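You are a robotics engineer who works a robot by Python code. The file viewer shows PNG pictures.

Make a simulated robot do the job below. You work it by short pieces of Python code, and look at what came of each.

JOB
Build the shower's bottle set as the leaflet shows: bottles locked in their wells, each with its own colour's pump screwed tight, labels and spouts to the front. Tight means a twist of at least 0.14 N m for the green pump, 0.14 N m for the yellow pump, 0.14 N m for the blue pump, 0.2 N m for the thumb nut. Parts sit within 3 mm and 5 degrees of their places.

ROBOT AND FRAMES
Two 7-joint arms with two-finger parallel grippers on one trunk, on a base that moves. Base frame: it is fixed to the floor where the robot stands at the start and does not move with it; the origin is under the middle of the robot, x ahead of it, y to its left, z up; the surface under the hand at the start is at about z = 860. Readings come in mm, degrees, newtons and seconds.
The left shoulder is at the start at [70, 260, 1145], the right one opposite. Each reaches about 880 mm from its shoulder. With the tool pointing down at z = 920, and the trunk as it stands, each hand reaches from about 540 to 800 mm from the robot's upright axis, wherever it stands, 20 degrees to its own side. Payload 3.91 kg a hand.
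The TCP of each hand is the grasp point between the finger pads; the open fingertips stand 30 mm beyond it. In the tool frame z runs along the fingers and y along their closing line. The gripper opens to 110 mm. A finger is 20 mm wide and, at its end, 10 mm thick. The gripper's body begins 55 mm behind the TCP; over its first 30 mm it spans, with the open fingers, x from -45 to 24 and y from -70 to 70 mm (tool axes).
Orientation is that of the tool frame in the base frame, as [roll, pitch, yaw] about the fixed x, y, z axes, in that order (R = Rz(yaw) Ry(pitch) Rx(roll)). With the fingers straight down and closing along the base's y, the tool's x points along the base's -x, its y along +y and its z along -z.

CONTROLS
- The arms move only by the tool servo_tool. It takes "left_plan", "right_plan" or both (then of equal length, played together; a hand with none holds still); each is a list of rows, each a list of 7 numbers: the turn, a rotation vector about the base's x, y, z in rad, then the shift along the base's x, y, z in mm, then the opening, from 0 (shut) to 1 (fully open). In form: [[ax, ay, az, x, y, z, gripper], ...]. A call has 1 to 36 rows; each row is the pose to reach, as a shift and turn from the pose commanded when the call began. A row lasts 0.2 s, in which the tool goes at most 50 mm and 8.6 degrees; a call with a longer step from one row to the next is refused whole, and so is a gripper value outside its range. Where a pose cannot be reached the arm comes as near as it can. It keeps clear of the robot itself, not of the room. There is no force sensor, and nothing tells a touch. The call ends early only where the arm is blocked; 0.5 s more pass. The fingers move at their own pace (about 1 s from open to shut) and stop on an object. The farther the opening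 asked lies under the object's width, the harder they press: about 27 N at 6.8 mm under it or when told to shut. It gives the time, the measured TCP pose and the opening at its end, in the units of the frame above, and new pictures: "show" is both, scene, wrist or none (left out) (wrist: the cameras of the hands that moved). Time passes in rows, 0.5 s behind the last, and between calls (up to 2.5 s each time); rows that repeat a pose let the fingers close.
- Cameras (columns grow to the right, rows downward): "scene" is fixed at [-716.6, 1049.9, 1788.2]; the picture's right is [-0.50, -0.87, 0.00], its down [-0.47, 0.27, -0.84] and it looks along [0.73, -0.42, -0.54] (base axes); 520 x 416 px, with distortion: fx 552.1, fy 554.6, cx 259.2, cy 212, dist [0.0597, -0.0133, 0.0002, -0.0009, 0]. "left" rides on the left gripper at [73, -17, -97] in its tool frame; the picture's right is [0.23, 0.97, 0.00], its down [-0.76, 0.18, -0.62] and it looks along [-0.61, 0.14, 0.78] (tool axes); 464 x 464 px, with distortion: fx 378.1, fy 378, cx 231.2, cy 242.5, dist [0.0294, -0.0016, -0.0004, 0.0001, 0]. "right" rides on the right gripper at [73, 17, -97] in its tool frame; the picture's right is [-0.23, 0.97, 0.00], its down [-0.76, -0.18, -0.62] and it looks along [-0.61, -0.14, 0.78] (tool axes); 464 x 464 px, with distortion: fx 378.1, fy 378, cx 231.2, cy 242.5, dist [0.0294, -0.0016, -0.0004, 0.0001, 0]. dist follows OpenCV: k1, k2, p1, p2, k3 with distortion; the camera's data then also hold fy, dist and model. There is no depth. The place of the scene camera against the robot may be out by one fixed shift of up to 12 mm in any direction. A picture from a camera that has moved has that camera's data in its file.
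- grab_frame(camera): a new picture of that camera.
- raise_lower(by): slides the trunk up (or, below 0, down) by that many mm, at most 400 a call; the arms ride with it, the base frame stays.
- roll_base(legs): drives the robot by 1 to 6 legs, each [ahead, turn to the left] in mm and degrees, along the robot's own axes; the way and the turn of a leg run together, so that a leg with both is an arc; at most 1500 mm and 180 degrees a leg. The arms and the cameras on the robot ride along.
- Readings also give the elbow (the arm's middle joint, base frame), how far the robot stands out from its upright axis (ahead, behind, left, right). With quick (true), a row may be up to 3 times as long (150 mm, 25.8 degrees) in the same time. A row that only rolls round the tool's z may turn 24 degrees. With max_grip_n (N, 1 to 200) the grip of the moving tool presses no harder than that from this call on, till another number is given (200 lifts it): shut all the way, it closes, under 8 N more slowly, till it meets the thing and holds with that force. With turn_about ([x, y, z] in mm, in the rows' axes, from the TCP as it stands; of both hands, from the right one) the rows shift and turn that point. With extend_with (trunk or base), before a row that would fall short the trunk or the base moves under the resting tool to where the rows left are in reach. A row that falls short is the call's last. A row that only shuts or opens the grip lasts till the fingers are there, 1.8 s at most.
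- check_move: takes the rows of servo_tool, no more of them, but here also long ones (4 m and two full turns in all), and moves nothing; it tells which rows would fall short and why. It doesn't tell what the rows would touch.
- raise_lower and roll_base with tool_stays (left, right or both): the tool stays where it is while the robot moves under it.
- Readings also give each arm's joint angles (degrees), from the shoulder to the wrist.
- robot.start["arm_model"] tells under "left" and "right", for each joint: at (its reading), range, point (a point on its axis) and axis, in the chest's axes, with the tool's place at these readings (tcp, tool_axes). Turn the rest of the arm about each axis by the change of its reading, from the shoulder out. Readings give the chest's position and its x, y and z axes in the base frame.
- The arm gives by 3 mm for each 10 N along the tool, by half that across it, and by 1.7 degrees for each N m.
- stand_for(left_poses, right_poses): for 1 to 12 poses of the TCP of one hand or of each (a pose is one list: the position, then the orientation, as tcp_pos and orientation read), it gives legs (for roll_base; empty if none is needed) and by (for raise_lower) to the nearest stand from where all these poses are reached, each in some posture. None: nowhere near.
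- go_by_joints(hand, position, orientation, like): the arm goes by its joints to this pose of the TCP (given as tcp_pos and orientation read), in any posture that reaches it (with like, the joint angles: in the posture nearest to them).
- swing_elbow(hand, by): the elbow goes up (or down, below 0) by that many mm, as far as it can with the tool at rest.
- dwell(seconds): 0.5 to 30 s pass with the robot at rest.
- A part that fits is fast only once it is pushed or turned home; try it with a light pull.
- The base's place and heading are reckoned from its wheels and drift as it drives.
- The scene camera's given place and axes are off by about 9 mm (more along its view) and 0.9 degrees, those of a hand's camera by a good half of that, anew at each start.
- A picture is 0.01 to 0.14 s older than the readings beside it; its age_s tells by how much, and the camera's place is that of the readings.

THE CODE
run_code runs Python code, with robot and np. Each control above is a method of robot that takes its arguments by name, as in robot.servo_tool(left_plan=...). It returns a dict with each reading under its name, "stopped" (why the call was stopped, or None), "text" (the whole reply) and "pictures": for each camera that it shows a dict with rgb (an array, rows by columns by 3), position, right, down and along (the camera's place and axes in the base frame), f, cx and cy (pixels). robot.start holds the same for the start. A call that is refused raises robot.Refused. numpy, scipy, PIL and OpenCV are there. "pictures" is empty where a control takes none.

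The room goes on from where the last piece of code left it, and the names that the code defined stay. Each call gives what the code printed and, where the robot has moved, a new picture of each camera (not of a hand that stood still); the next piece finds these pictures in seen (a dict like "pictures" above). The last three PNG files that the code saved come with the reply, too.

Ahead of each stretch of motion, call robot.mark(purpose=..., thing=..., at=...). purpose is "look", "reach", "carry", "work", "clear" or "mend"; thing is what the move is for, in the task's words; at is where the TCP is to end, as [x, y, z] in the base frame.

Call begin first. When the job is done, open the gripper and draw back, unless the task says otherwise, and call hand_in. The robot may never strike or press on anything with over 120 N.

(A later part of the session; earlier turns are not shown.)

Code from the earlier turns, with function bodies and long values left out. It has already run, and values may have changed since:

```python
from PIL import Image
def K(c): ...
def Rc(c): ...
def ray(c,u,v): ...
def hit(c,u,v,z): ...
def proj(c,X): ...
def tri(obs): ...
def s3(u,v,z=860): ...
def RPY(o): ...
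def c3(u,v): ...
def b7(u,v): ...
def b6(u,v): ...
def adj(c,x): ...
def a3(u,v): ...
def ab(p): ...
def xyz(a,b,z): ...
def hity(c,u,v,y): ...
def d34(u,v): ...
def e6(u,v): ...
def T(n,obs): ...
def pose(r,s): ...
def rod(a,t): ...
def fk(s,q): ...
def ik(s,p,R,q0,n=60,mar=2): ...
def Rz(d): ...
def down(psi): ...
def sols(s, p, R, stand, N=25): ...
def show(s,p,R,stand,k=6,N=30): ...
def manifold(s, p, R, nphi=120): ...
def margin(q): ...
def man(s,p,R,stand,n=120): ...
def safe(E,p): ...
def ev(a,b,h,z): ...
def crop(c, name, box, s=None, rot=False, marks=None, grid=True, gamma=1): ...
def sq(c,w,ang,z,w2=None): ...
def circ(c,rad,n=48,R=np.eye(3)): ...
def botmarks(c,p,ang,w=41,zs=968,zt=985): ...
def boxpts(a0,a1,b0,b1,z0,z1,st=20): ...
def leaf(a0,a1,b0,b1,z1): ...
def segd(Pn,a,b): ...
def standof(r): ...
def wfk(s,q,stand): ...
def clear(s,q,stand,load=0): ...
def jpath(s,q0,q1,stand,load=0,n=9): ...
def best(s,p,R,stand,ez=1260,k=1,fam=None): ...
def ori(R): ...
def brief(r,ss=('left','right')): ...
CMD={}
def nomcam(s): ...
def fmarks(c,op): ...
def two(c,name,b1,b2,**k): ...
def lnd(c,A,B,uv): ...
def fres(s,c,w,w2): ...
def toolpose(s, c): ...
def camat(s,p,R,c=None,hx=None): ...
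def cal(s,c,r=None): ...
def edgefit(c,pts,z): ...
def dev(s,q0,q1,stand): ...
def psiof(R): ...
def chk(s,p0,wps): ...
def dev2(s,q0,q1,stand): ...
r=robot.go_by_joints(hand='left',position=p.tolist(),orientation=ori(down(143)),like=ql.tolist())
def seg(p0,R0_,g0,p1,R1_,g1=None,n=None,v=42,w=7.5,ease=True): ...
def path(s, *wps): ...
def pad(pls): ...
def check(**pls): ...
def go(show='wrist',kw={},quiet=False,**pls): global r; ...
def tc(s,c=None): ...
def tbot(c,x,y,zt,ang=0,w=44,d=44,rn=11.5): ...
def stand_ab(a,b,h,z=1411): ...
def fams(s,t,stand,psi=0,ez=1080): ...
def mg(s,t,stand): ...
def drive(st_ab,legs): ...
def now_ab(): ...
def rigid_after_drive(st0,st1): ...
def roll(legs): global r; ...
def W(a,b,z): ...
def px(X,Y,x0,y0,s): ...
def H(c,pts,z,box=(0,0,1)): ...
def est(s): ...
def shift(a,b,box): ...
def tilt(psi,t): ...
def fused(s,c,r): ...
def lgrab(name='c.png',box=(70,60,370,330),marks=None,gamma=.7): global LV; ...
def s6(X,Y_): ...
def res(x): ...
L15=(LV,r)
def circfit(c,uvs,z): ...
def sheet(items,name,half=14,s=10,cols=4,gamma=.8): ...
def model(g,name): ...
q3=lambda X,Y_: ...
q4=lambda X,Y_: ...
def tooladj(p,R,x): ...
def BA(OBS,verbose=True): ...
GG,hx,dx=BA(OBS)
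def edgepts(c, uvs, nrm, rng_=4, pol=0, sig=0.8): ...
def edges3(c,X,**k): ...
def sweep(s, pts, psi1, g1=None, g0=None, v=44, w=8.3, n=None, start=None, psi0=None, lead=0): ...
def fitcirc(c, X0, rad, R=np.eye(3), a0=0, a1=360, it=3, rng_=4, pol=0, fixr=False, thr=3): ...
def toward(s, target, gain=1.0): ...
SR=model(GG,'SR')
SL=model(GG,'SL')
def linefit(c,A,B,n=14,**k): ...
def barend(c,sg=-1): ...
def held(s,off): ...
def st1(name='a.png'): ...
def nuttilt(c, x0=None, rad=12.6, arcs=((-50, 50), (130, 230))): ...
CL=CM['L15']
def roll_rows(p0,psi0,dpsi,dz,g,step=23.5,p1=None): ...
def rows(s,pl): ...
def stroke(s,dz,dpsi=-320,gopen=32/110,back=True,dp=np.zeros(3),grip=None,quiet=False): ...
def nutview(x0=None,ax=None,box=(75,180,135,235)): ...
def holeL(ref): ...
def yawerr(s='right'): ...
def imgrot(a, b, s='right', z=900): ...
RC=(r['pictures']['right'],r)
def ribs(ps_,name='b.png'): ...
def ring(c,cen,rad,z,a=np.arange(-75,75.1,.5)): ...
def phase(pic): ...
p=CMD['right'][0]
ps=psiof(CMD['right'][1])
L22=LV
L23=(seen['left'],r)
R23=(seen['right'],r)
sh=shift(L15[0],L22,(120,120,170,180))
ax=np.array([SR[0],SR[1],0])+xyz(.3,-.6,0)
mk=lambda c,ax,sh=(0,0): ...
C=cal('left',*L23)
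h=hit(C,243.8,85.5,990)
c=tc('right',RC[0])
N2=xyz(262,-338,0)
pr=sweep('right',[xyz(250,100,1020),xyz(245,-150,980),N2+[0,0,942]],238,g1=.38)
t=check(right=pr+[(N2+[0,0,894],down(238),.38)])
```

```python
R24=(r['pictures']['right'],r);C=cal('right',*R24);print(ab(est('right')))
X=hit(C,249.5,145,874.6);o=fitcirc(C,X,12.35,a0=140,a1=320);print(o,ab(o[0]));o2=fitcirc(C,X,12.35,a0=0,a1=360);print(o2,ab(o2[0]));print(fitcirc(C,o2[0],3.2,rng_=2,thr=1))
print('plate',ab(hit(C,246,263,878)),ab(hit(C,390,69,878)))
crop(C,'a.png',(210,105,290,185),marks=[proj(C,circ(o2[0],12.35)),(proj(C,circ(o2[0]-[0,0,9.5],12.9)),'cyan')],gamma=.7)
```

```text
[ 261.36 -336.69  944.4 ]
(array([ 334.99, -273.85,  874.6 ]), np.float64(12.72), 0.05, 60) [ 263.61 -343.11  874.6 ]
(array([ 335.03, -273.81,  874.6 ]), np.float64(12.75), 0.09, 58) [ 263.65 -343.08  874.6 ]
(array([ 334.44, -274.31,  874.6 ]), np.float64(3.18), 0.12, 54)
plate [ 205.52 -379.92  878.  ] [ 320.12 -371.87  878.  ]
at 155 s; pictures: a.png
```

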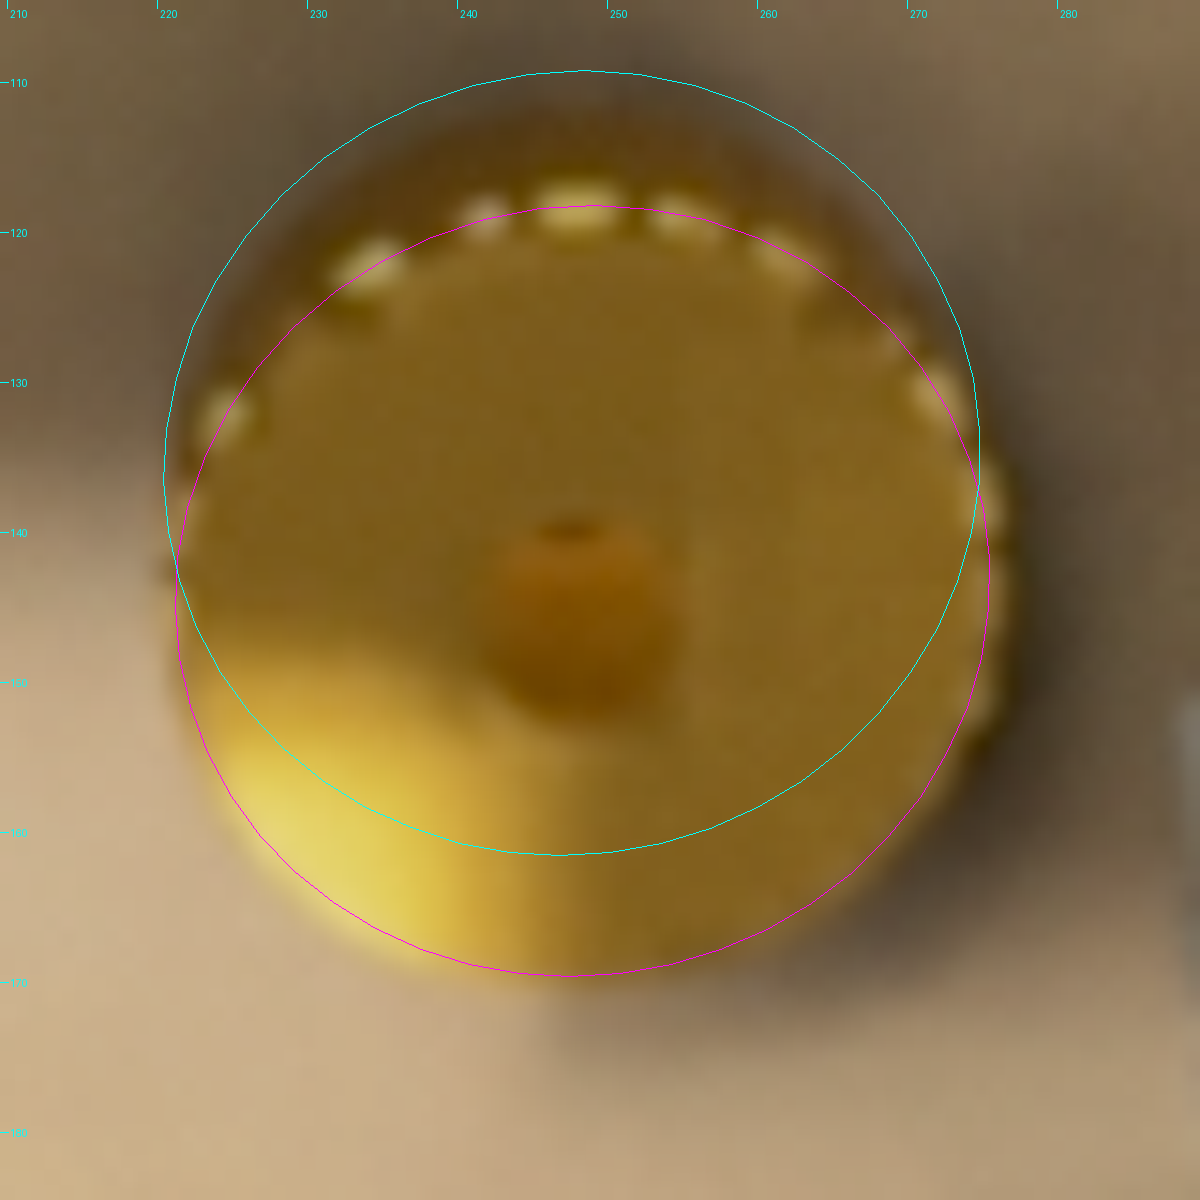

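```python
X=np.array([334.5,-274.3,874.6]);p=toward('right',[X[0],X[1],894]);p[2]=893.5;p[:2]=(p[:2]+X[:2])/2;print(ab(p))
go(right=path('right',dict(p=p+[0,0,20],g=.32,n=2,ease=False),dict(p=p,n=3)))
e=est('right');print(ab(e))
c=tc('right',r['pictures']['right']);zt=e[2]-874.6
X0=hit(c,*proj(cal('right',r['pictures']['right'],r),X),zt)
o=fitcirc(c,X0,3.2,rng_=4,thr=1.5);print(o);o2=fitcirc(c,o[0],12.4,a0=110,a1=250);print(o2)
crop(c,'a.png',(170,130,300,260),marks=[proj(c,circ(o[0],12.35)),proj(c,circ(o[0],3.18))],gamma=.7)
```

```text
[ 263.41 -344.08  893.5 ]
right [ 333.9 -273.3  893.5] ab [ 262.7 -342.3  893.5] psi -121.8 tz [-0.001, 0.002, -1.0] open 35.0 q [51.1, 62.3, -125.3, 25.1, -25.8, 44.1, -124.5] elb [ 122. -144. 1272.]
t 156.2 stand [-292.   321.    25.8 1408.2]
  err right [-1.1  1.5  0. ] [0.14 0.03 0.2 ]
[ 263.08 -342.58  893.96]
(array([ 0.03,  0.63, 19.36]), np.float64(3.19), 0.03, 60)
(array([ 0.43,  0.85, 19.36]), np.float64(12.41), 0.04, 60)
at 156 s; pictures: scene, right, a.png
```

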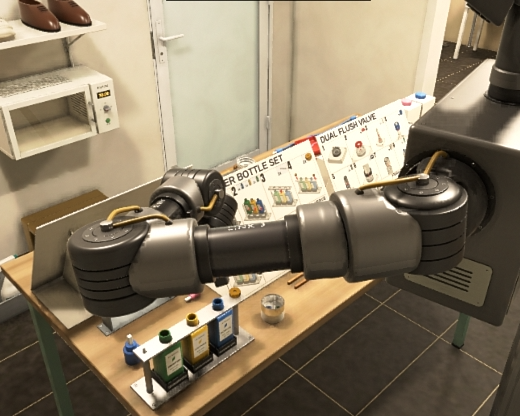

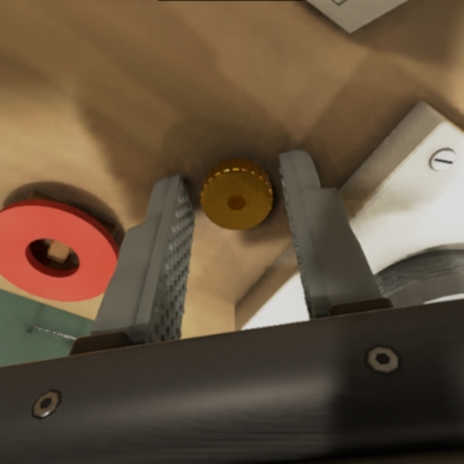

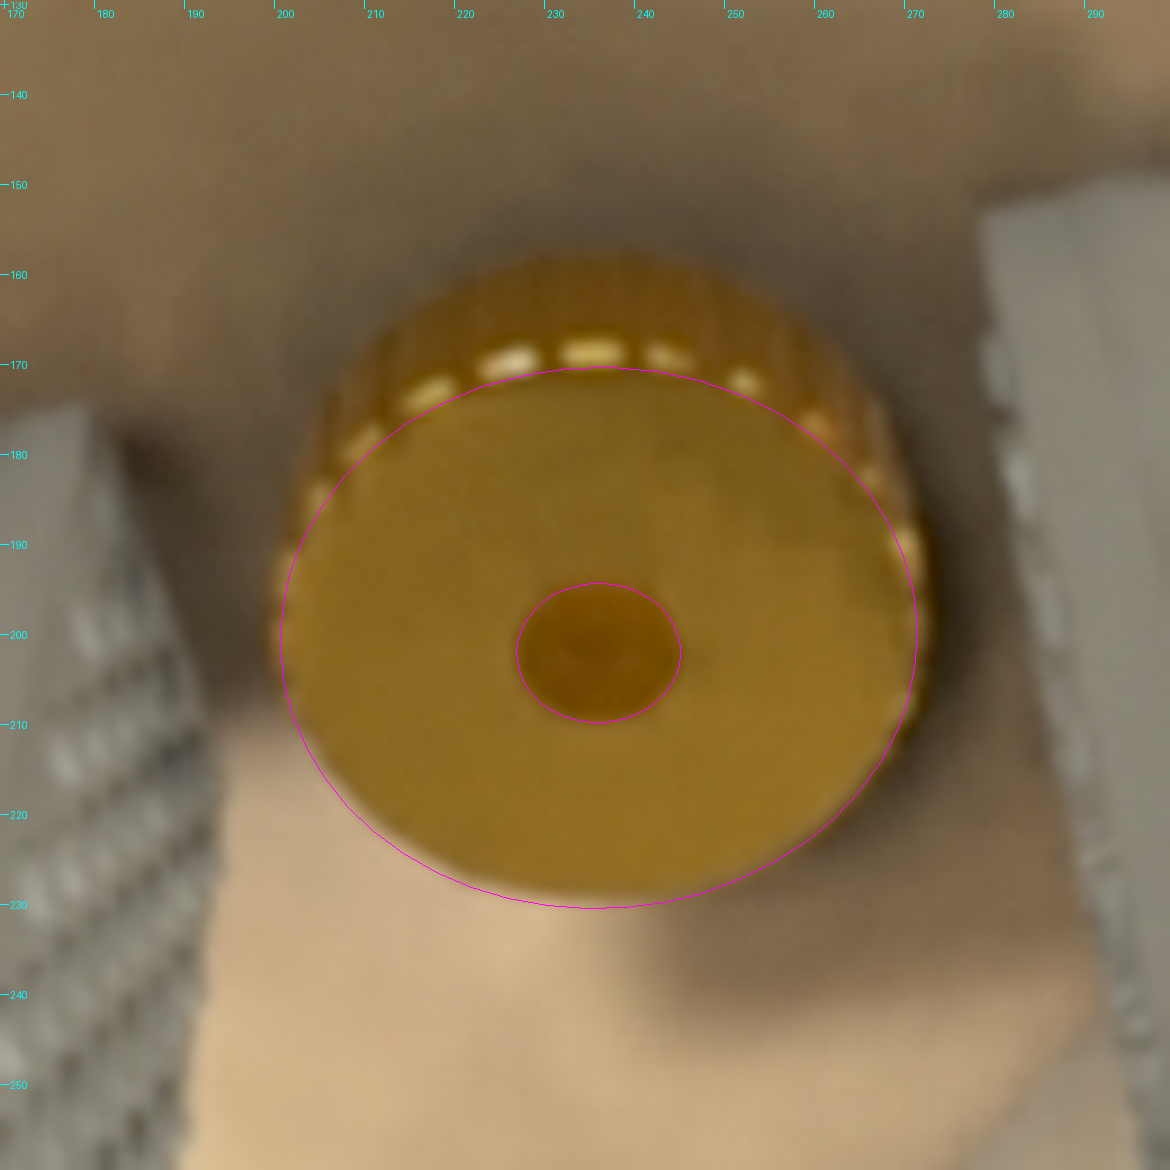

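```python
R25=(r['pictures']['right'],r);p=CMD['right'][0]
pr=path('right',dict(g=0,now=True,n=1))+sweep('right',[p+[0,0,30],xyz(250,-200,985),xyz(262,50,1035),xyz(280,215,1055)],333,g0=0,psi0=238,lead=1)
t=check(right=pr);print(len(pr),t)
if t=='every row is in reach':
    robot.mark(purpose="carry",thing="second thumb nut",at=[SL[0],SL[1],1020])
    go(right=pr)
    c=tc('right',r['pictures']['right']);print(fitcirc(c,[.1,-.4,19.4],3.2,rng_=3,thr=1.5),fitcirc(c,[.1,-.4,19.4],12.35,a0=130,a1=230))
    roll([[40,44.4]])
```

```text
20 every row is in reach
right [ 219.6  275.9 1057.4] ab [ 276.8  218.5 1057.4] psi -26.9 tz [-0.001, -0.002, -1.0] open 24.0 q [93.1, 38.4, -114.2, 117.5, -69.0, -8.0, -140.1] elb [ 269.    2. 1409.]
t 161.1 stand [-291.9  321.5   25.8 1406.3]
  err right [-3.9  2.6  2.4] [-0.09  0.05  0.1 ]
(array([-0.38,  0.05, 19.4 ]), np.float64(3.21), 0.04, 60) (array([-0.55,  0.17, 19.4 ]), np.float64(11.89), 0.04, 58)
left [-233.6  834.9 1109.7] ab [ -36.8  866.2 1109.7] psi 1.1 tz [0.498, 0.01, -0.867] open 109.9 q [82.6, 43.3, -94.3, 123.4, -54.9, -14.5, 96.0] elb [-380.  983. 1364.]
right [ 142.   664.9 1056.8] ab [ 290.1  614.9 1056.8] psi 16.2 tz [0.001, 0.002, -1.0] open 24.0 q [93.0, 38.6, -114.2, 117.6, -68.9, -8.1, -140.7] elb [ 430.  447. 1408.]
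t 163.9 stand [-266.2  350.    68.4 1405.7]
ab [-179.2  401.5   55.2]
  err right [-3.5  1.1  1.8] [ 0.12 -0.07  0.53]
  err left [-3.3 -0.8 -0.3] [-0.    0.1  -0.06]
at 164 s; pictures: scene, right, left
```

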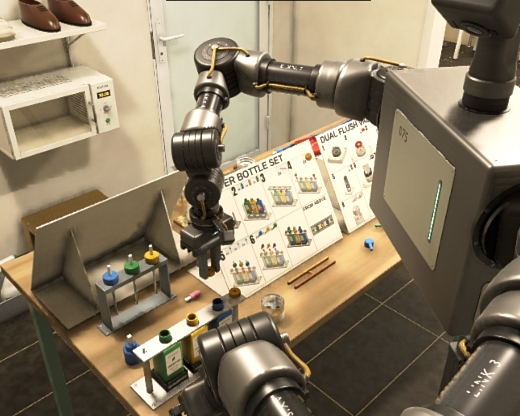

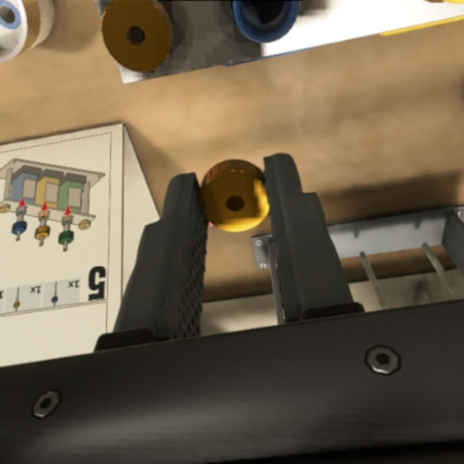

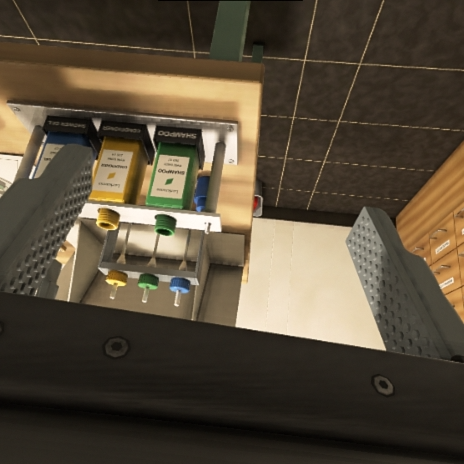

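```python
R26=(seen['right'],r);L26=(seen['left'],r);C=cal('right',*R26);CL=cal('left',*L26)
n1=fitcirc(C,hit(C,135.7,35.5,990),3.2,rng_=3,thr=1.5);print(ab(n1[0]),n1[1:])
print('L stud',ab(hit(CL,207.5,231,987.7)),'Ng',ab(hit(CL,165.3,231.8,991.2)),'Ny',ab(hit(CL,108,225,991.2)))
d=n1[0]-(SR+xyz(.3,-.6,0));d[2]=0;print(ab(d))
CMD['right']=(CMD['right'][0]+[-2,1,1],CMD['right'][1])
tg=SL+d;tg[2]=1060
pr=sweep('right',[tg],psiof(CMD['right'][1])+14,n=8)
t=check(right=pr);print(len(pr),t)
go(right=pr)
C=cal('right',r['pictures']['right'],r);print(ab(est('right')))
crop(C,'a.png',(100,60,340,260),marks=[proj(C,circ(SL+d,1.9)),proj(C,circ(model(GG,'Ng')+d,11.5))],gamma=.8)
lgrab(box=(130,180,260,300))
```

```text
[240.26 585.45 990.  ] (np.float64(3.24), 0.04, 55)
L stud [234.35 822.43 987.7 ] Ng [241.41 773.16 991.2 ] Ny [239.28 706.23 991.2 ]
[ 0.9  -0.87  0.  ]
8 every row is in reach
right [  42.   849.8 1059.2] ab [ 234.9  817.8 1059.2] psi 30.3 tz [0.001, 0.002, -1.0] open 24.0 q [92.0, 8.0, -113.0, 75.2, -68.3, 7.4, -163.5] elb [ 305.  608. 1403.]
t 166.0 stand [-265.8  349.6   68.4 1405.7]
  err right [-2.2 -2.9 -0.8] [ 0.14 -0.04  0.63]
[ 234.89  816.96 1058.98]
at 166 s; pictures: scene, right, a.png, c.png
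```

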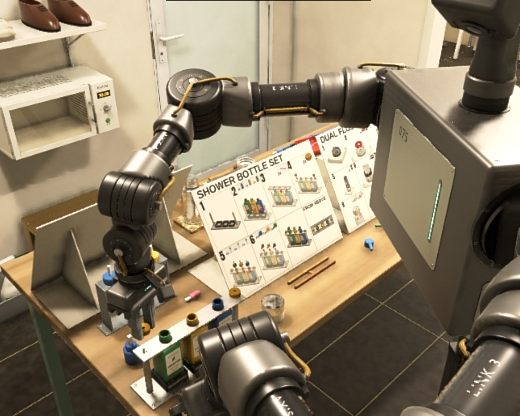

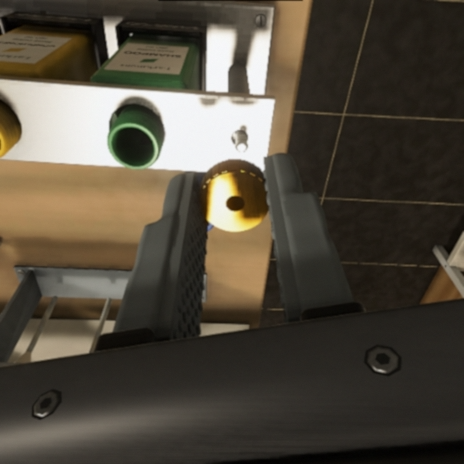

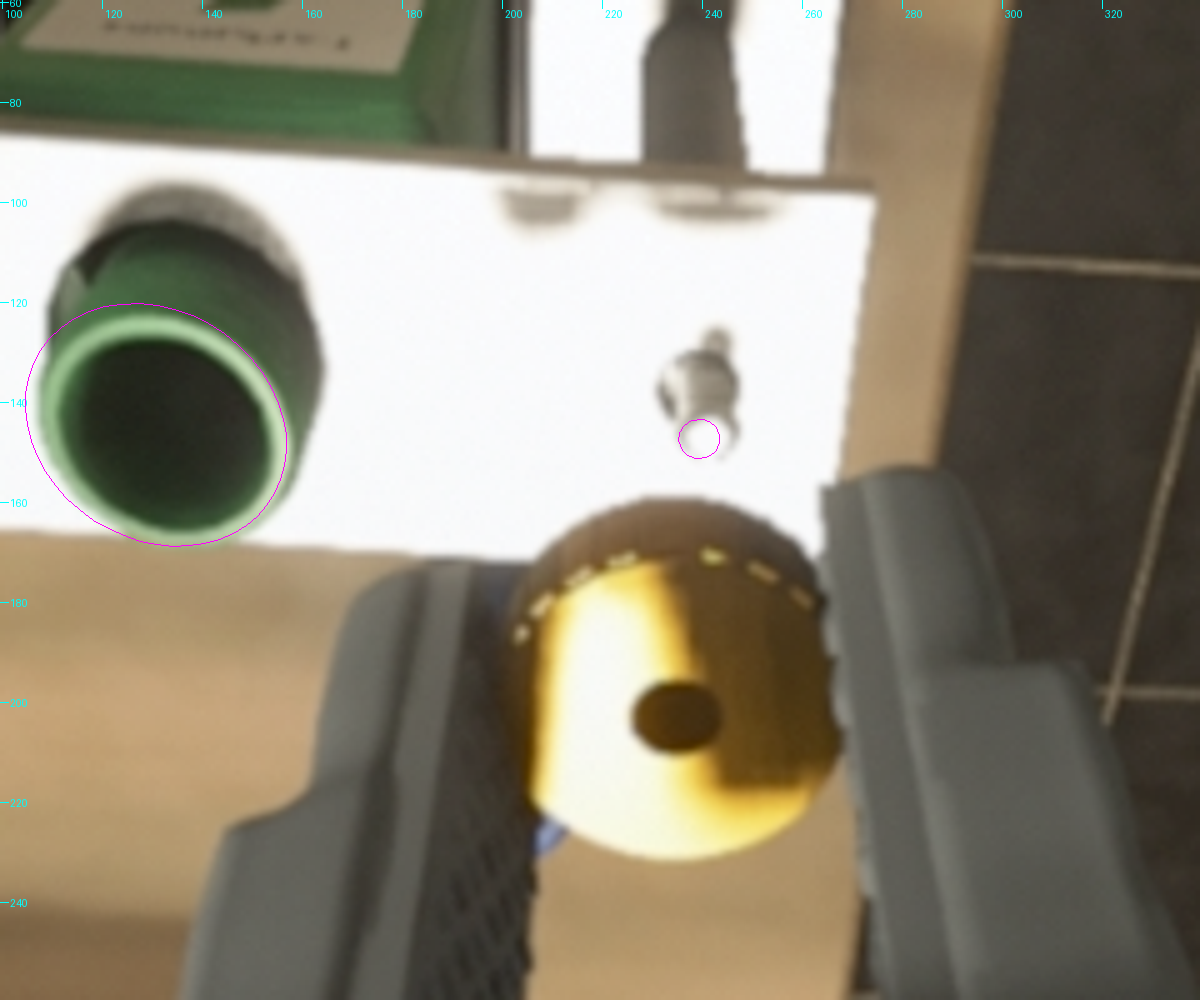

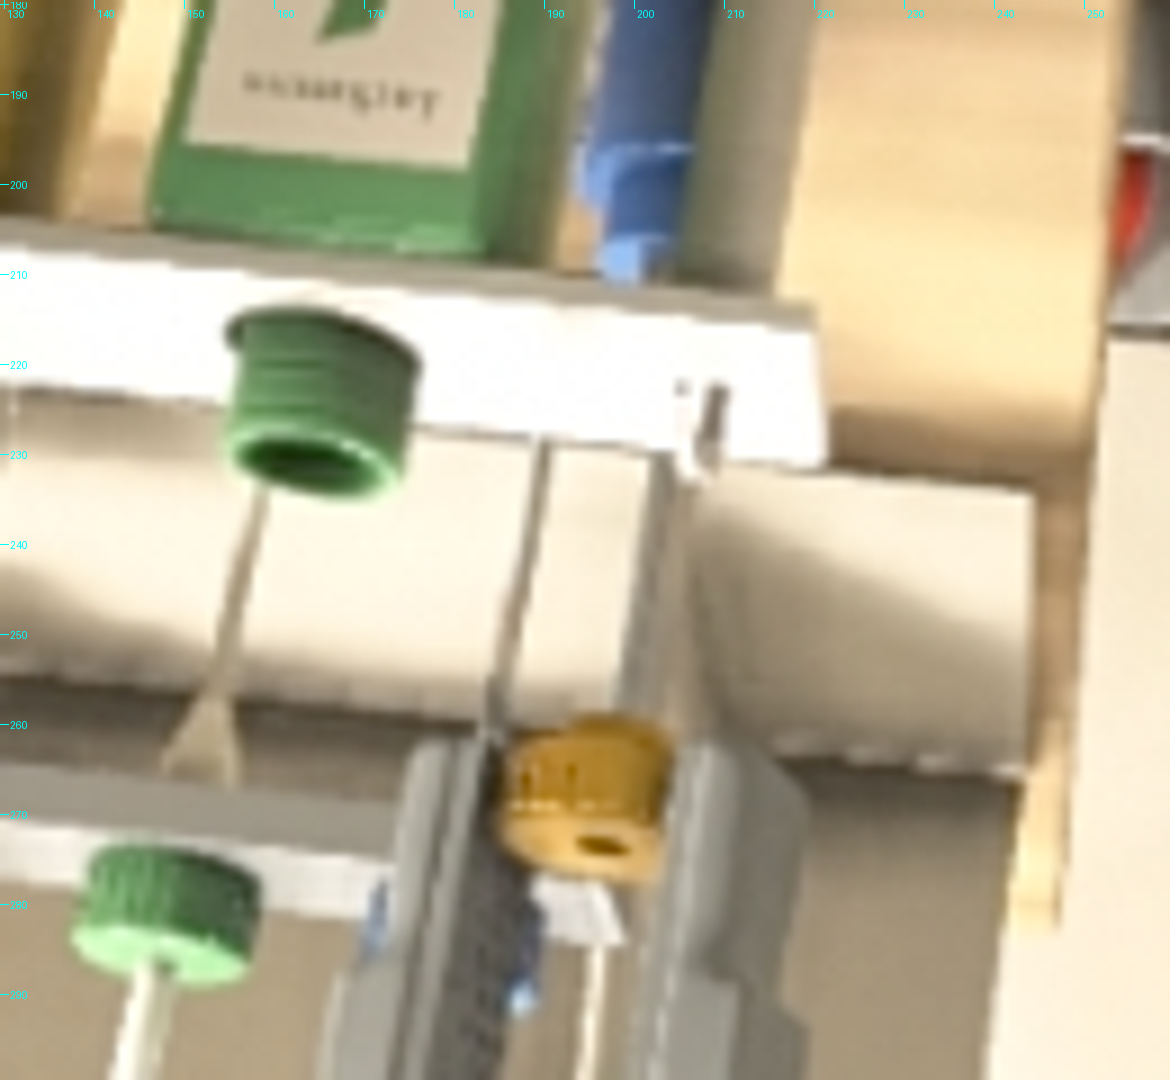

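```python
R27=(r['pictures']['right'],r);C27=cal('right',*R27);c=tc('right',R27[0]);L27=LV
a=crop(C27,None,(222,120,258,156),s=18,gamma=4,marks=[proj(C27,circ(SL+d,1.9)),proj(C27,circ(SL+d-[0,0,13],3))])
b=crop(c,None,(195,152,275,235),s=8,gamma=.7,marks=[proj(c,circ([-.38,.05,19.4],12.35)),proj(c,circ([-.38,.05,19.4],3.2)),proj(c,circ([-.38,.05,28.9],12.9))])
im=Image.new('RGB',(1300,670));im.paste(a,(0,0));im.paste(b,(655,0));im.save('a.png')
ng=fitcirc(C27,model(GG,'Ng')+d+xyz(.5,1.5,0),9.4,rng_=3);print(ab(ng[0]),ng[1:])
print(fitcirc(c,[-.38,.05,19.4],3.2,rng_=2),fitcirc(c,[-.38,.05,19.4],12.35,a0=130,a1=230,fixr=True))
c0=tc('right',R25[0]);print(fitcirc(c0,[.03,.63,19.4],3.2,rng_=2,thr=1.5),fitcirc(c0,[.03,.63,19.4],12.35,a0=130,a1=230,fixr=True))
```

```text
[239.23 772.04 991.2 ] (np.float64(9.42), 0.04, 59)
(array([-0.31,  0.14, 19.4 ]), np.float64(3.12), 0.03, 60) (array([-0.24,  0.03, 19.4 ]), 12.35, 0.04, 60)
(array([ 0.01,  0.63, 19.4 ]), np.float64(3.19), 0.03, 60) (array([ 0.33,  0.81, 19.4 ]), 12.35, 0.04, 60)
at 166 s; pictures: a.png
```

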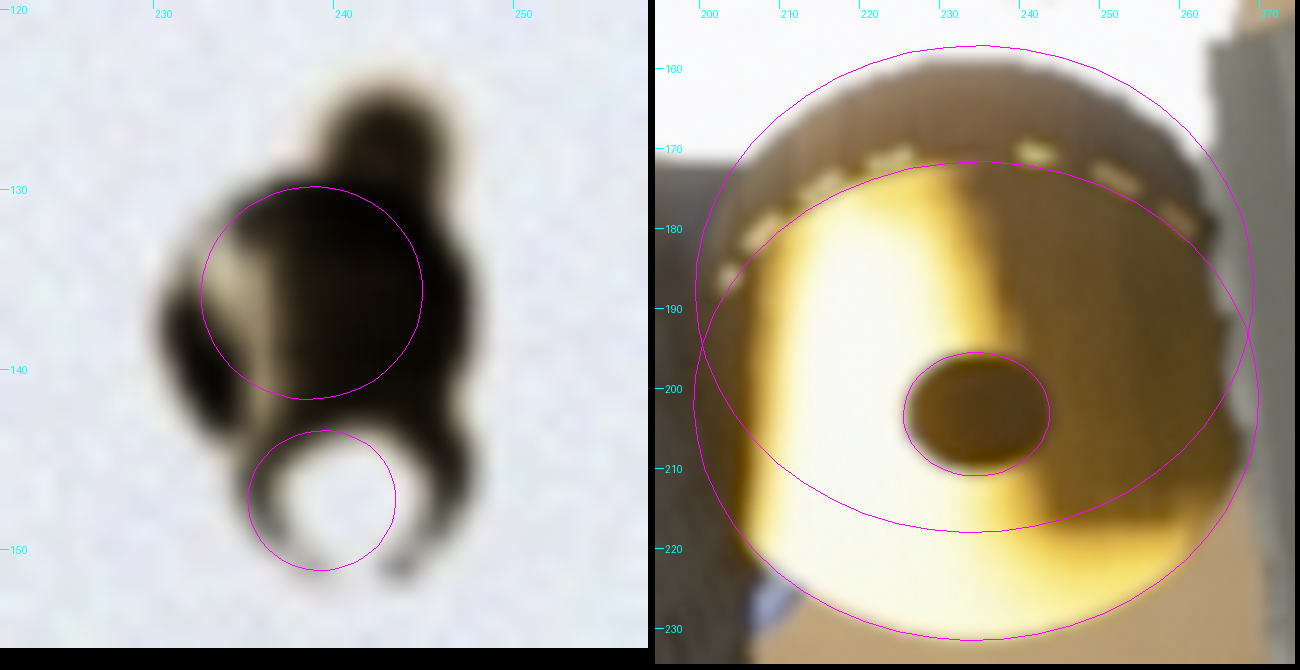

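```python
stud=hit(C27,241.1,147.1,987.7);NUT=np.array([-.3,.1,19.4]);NB=NUT+[0,0,14.3];print(ab(stud),ab(held('right',NB)))
d_=stud+[0,0,3]-held('right',NB);d_[:2]*=.75;p=CMD['right'][0]+d_
go(right=path('right',dict(p=p+[0,0,8],n=2,ease=False),dict(p=p,n=2)))
def relerr(ref,target,off):
    # offset of the held point from the target, with the frame tied to a neck's circle
    C=cal('right',r['pictures']['right'],r);o=fitcirc(C,ref[0],ref[1],rng_=5);e=o[0]-ref[0];h=held('right',off)-e;print('ref shift',ab(e),o[1:],'held-target',ab(h-target));return h-target
e=relerr(ng,stud,NB)
lgrab(box=(160,200,240,270))
```

```text
[237.56 820.89 987.7 ] [ 235.04  817.21 1025.16]
right [  44.6  853.6 1024.6] ab [ 238.3  820.9 1024.6] psi 30.3 tz [0.001, 0.002, -1.0] open 24.0 q [88.5, 6.6, -115.0, 70.8, -65.6, 6.5, -165.8] elb [ 302.  611. 1384.]
t 167.0 stand [-266.2  350.4   68.4 1406.5]
  err right [-0.8 -2.2 -0.9] [ 0.14 -0.04  0.63]
ref shift [0.85 0.58 0.  ] (np.float64(9.44), 0.04, 57) held-target [-0.16 -0.42  3.06]
at 167 s; pictures: scene, right, c.png
```

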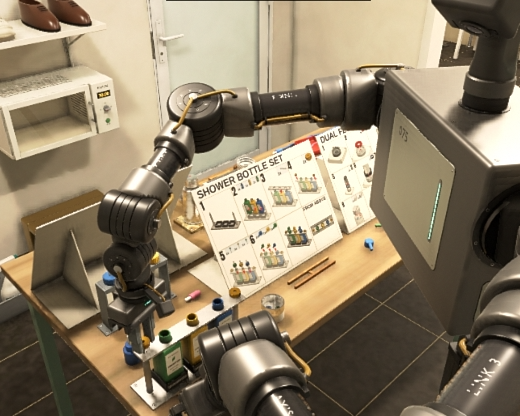

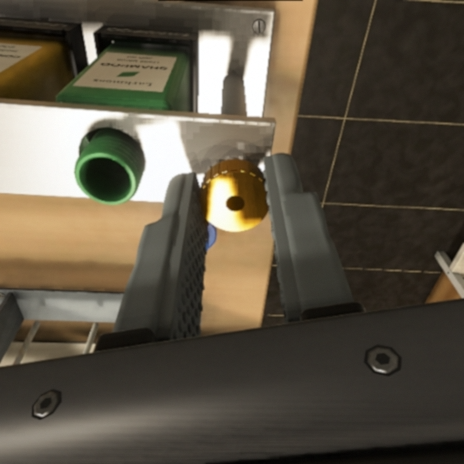

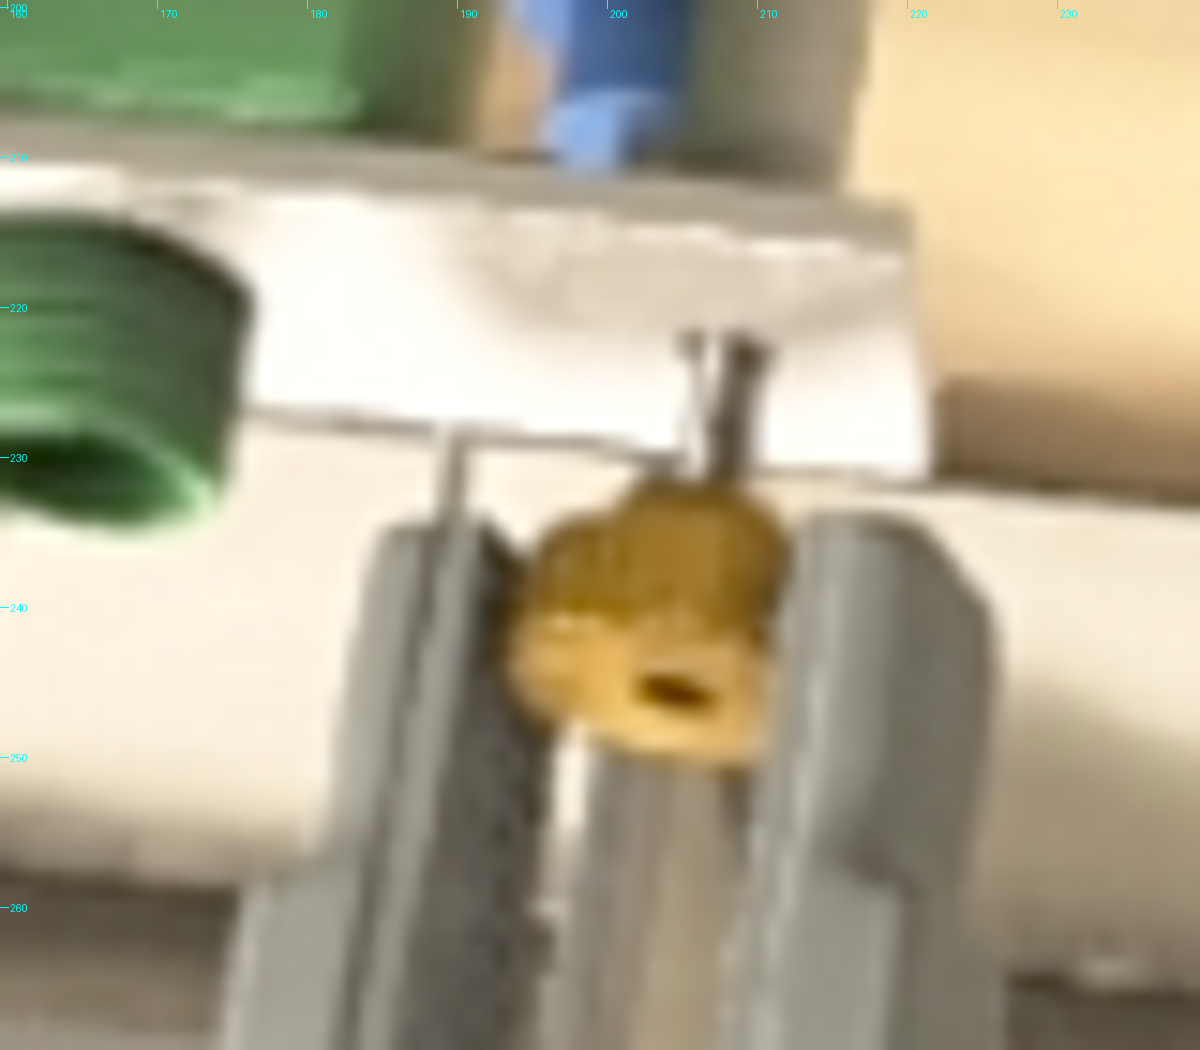

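```python
import inspect
p0=CMD['right'][0].copy();R0_=CMD['right'][1]
dd=xyz(.1,.3,0)-xyz(0,0,0)
robot.mark(purpose='carry',thing='second thumb nut onto the left stud',at=list(np.array(r['right_tcp_pos'])+[0,0,-11.5]))
picA=r['pictures']['right']
go(right=path('right',dict(p=p0+dd+[0,0,-5],n=3)))
relerr(ng,stud,NB)
c=tc('right',r['pictures']['right'])
a=crop(c,None,(180,140,290,240),s=6,gamma=.6);b=crop(tc('right',picA),None,(180,140,290,240),s=6,gamma=.6)
im=Image.new('RGB',(1320,600));im.paste(b,(0,0));im.paste(a,(660,0));im.save('a.png')
lgrab('c.png')
```

```text
right [  44.5  853.  1019.3] ab [ 238.1  820.3 1019.3] psi 30.3 tz [-0.002, 0.003, -1.0] open 24.0 q [88.0, 6.5, -115.2, 70.1, -65.1, 6.5, -166.3] elb [ 302.  610. 1379.]
t 167.9 stand [-266.4  350.4   68.4 1406.5]
  err right [-0.9 -3.2 -1.2] [0.17 0.1  0.63]
ref shift [0.26 0.11 0.  ] (np.float64(9.45), 0.04, 57) held-target [ 0.32 -0.21 -1.77]
at 168 s; pictures: scene, right, a.png, c.png
```

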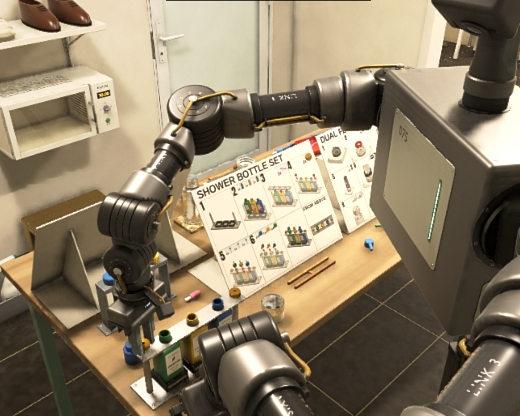

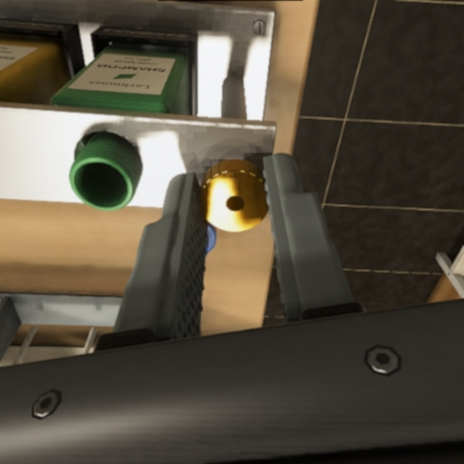

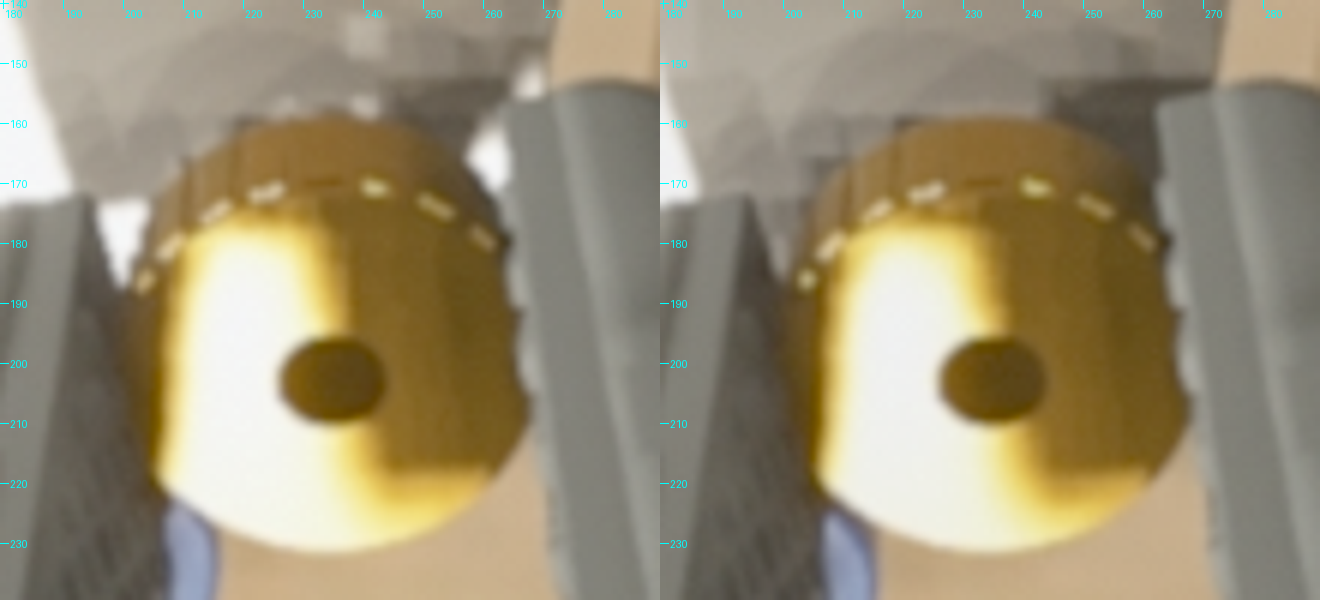

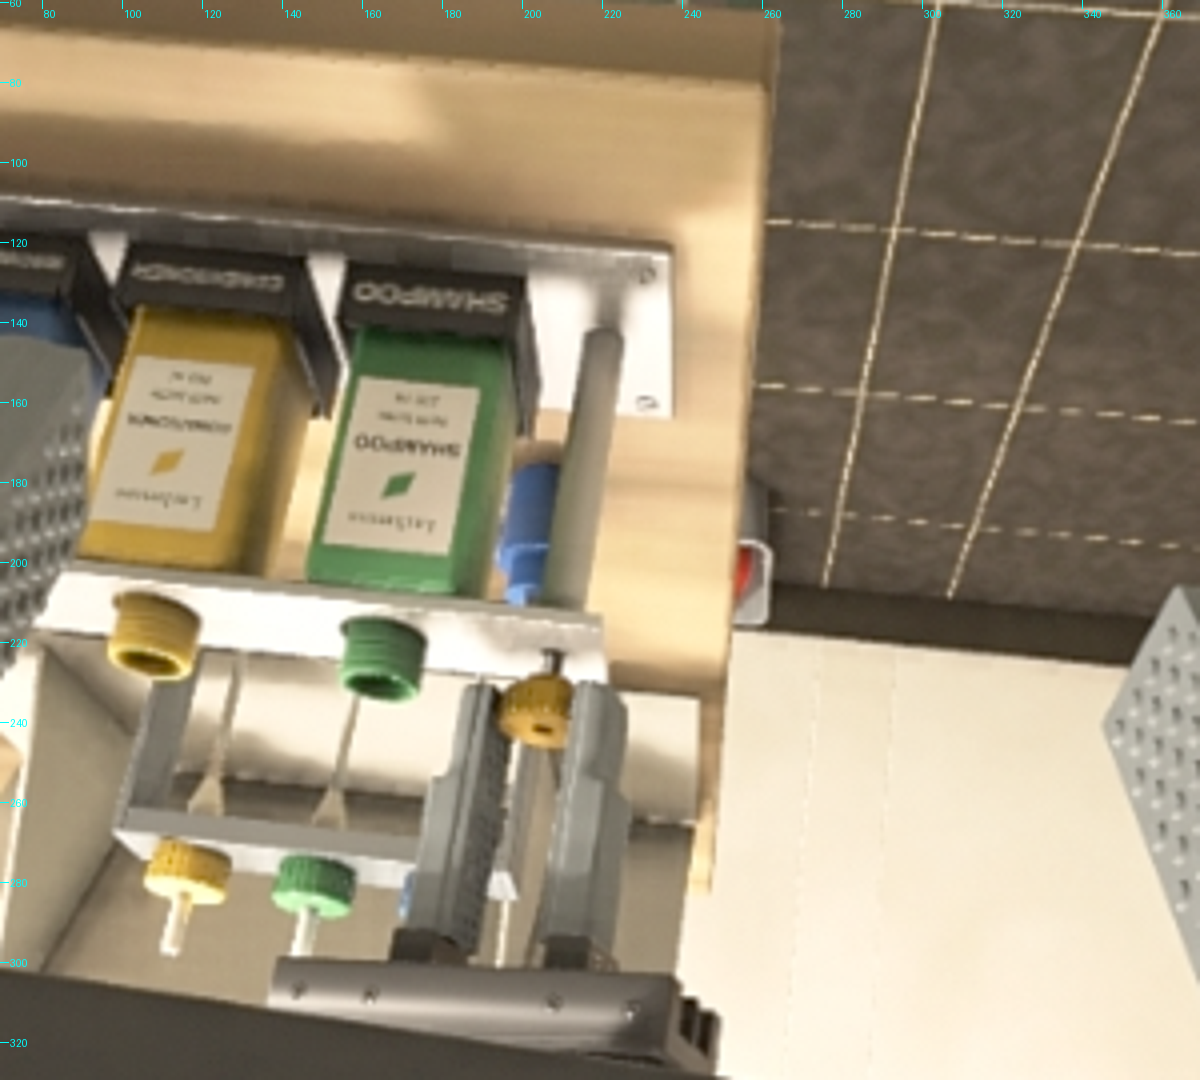

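```python
p0=CMD['right'][0].copy()
go(right=path('right',dict(p=p0+[0,0,-6.6],n=3)))
relerr(ng,stud,NB)
c=tc('right',r['pictures']['right'])
a=crop(c,None,(180,140,290,240),s=6,gamma=.6);b=crop(tc('right',picA),None,(180,140,290,240),s=6,gamma=.6)
im=Image.new('RGB',(1320,600));im.paste(b,(0,0));im.paste(a,(660,0));im.save('a.png')
lgrab('c.png',box=(150,190,250,270))
```

```text
right [  44.6  852.3 1016. ] ab [ 238.   819.6 1016. ] psi 30.3 tz [0.001, 0.002, -1.0] open 24.0 q [87.6, 6.2, -115.5, 69.6, -64.8, 6.3, -166.4] elb [ 301.  614. 1375.]
t 168.9 stand [-266.7  350.6   68.4 1406.5]
  err right [-0.8 -3.9  2.1] [ 0.14 -0.04  0.63]
ref shift [-0.08  0.14  0.  ] (np.float64(9.45), 0.04, 57) held-target [-0.14  0.07 -6.58]
at 169 s; pictures: scene, right, a.png, c.png
```

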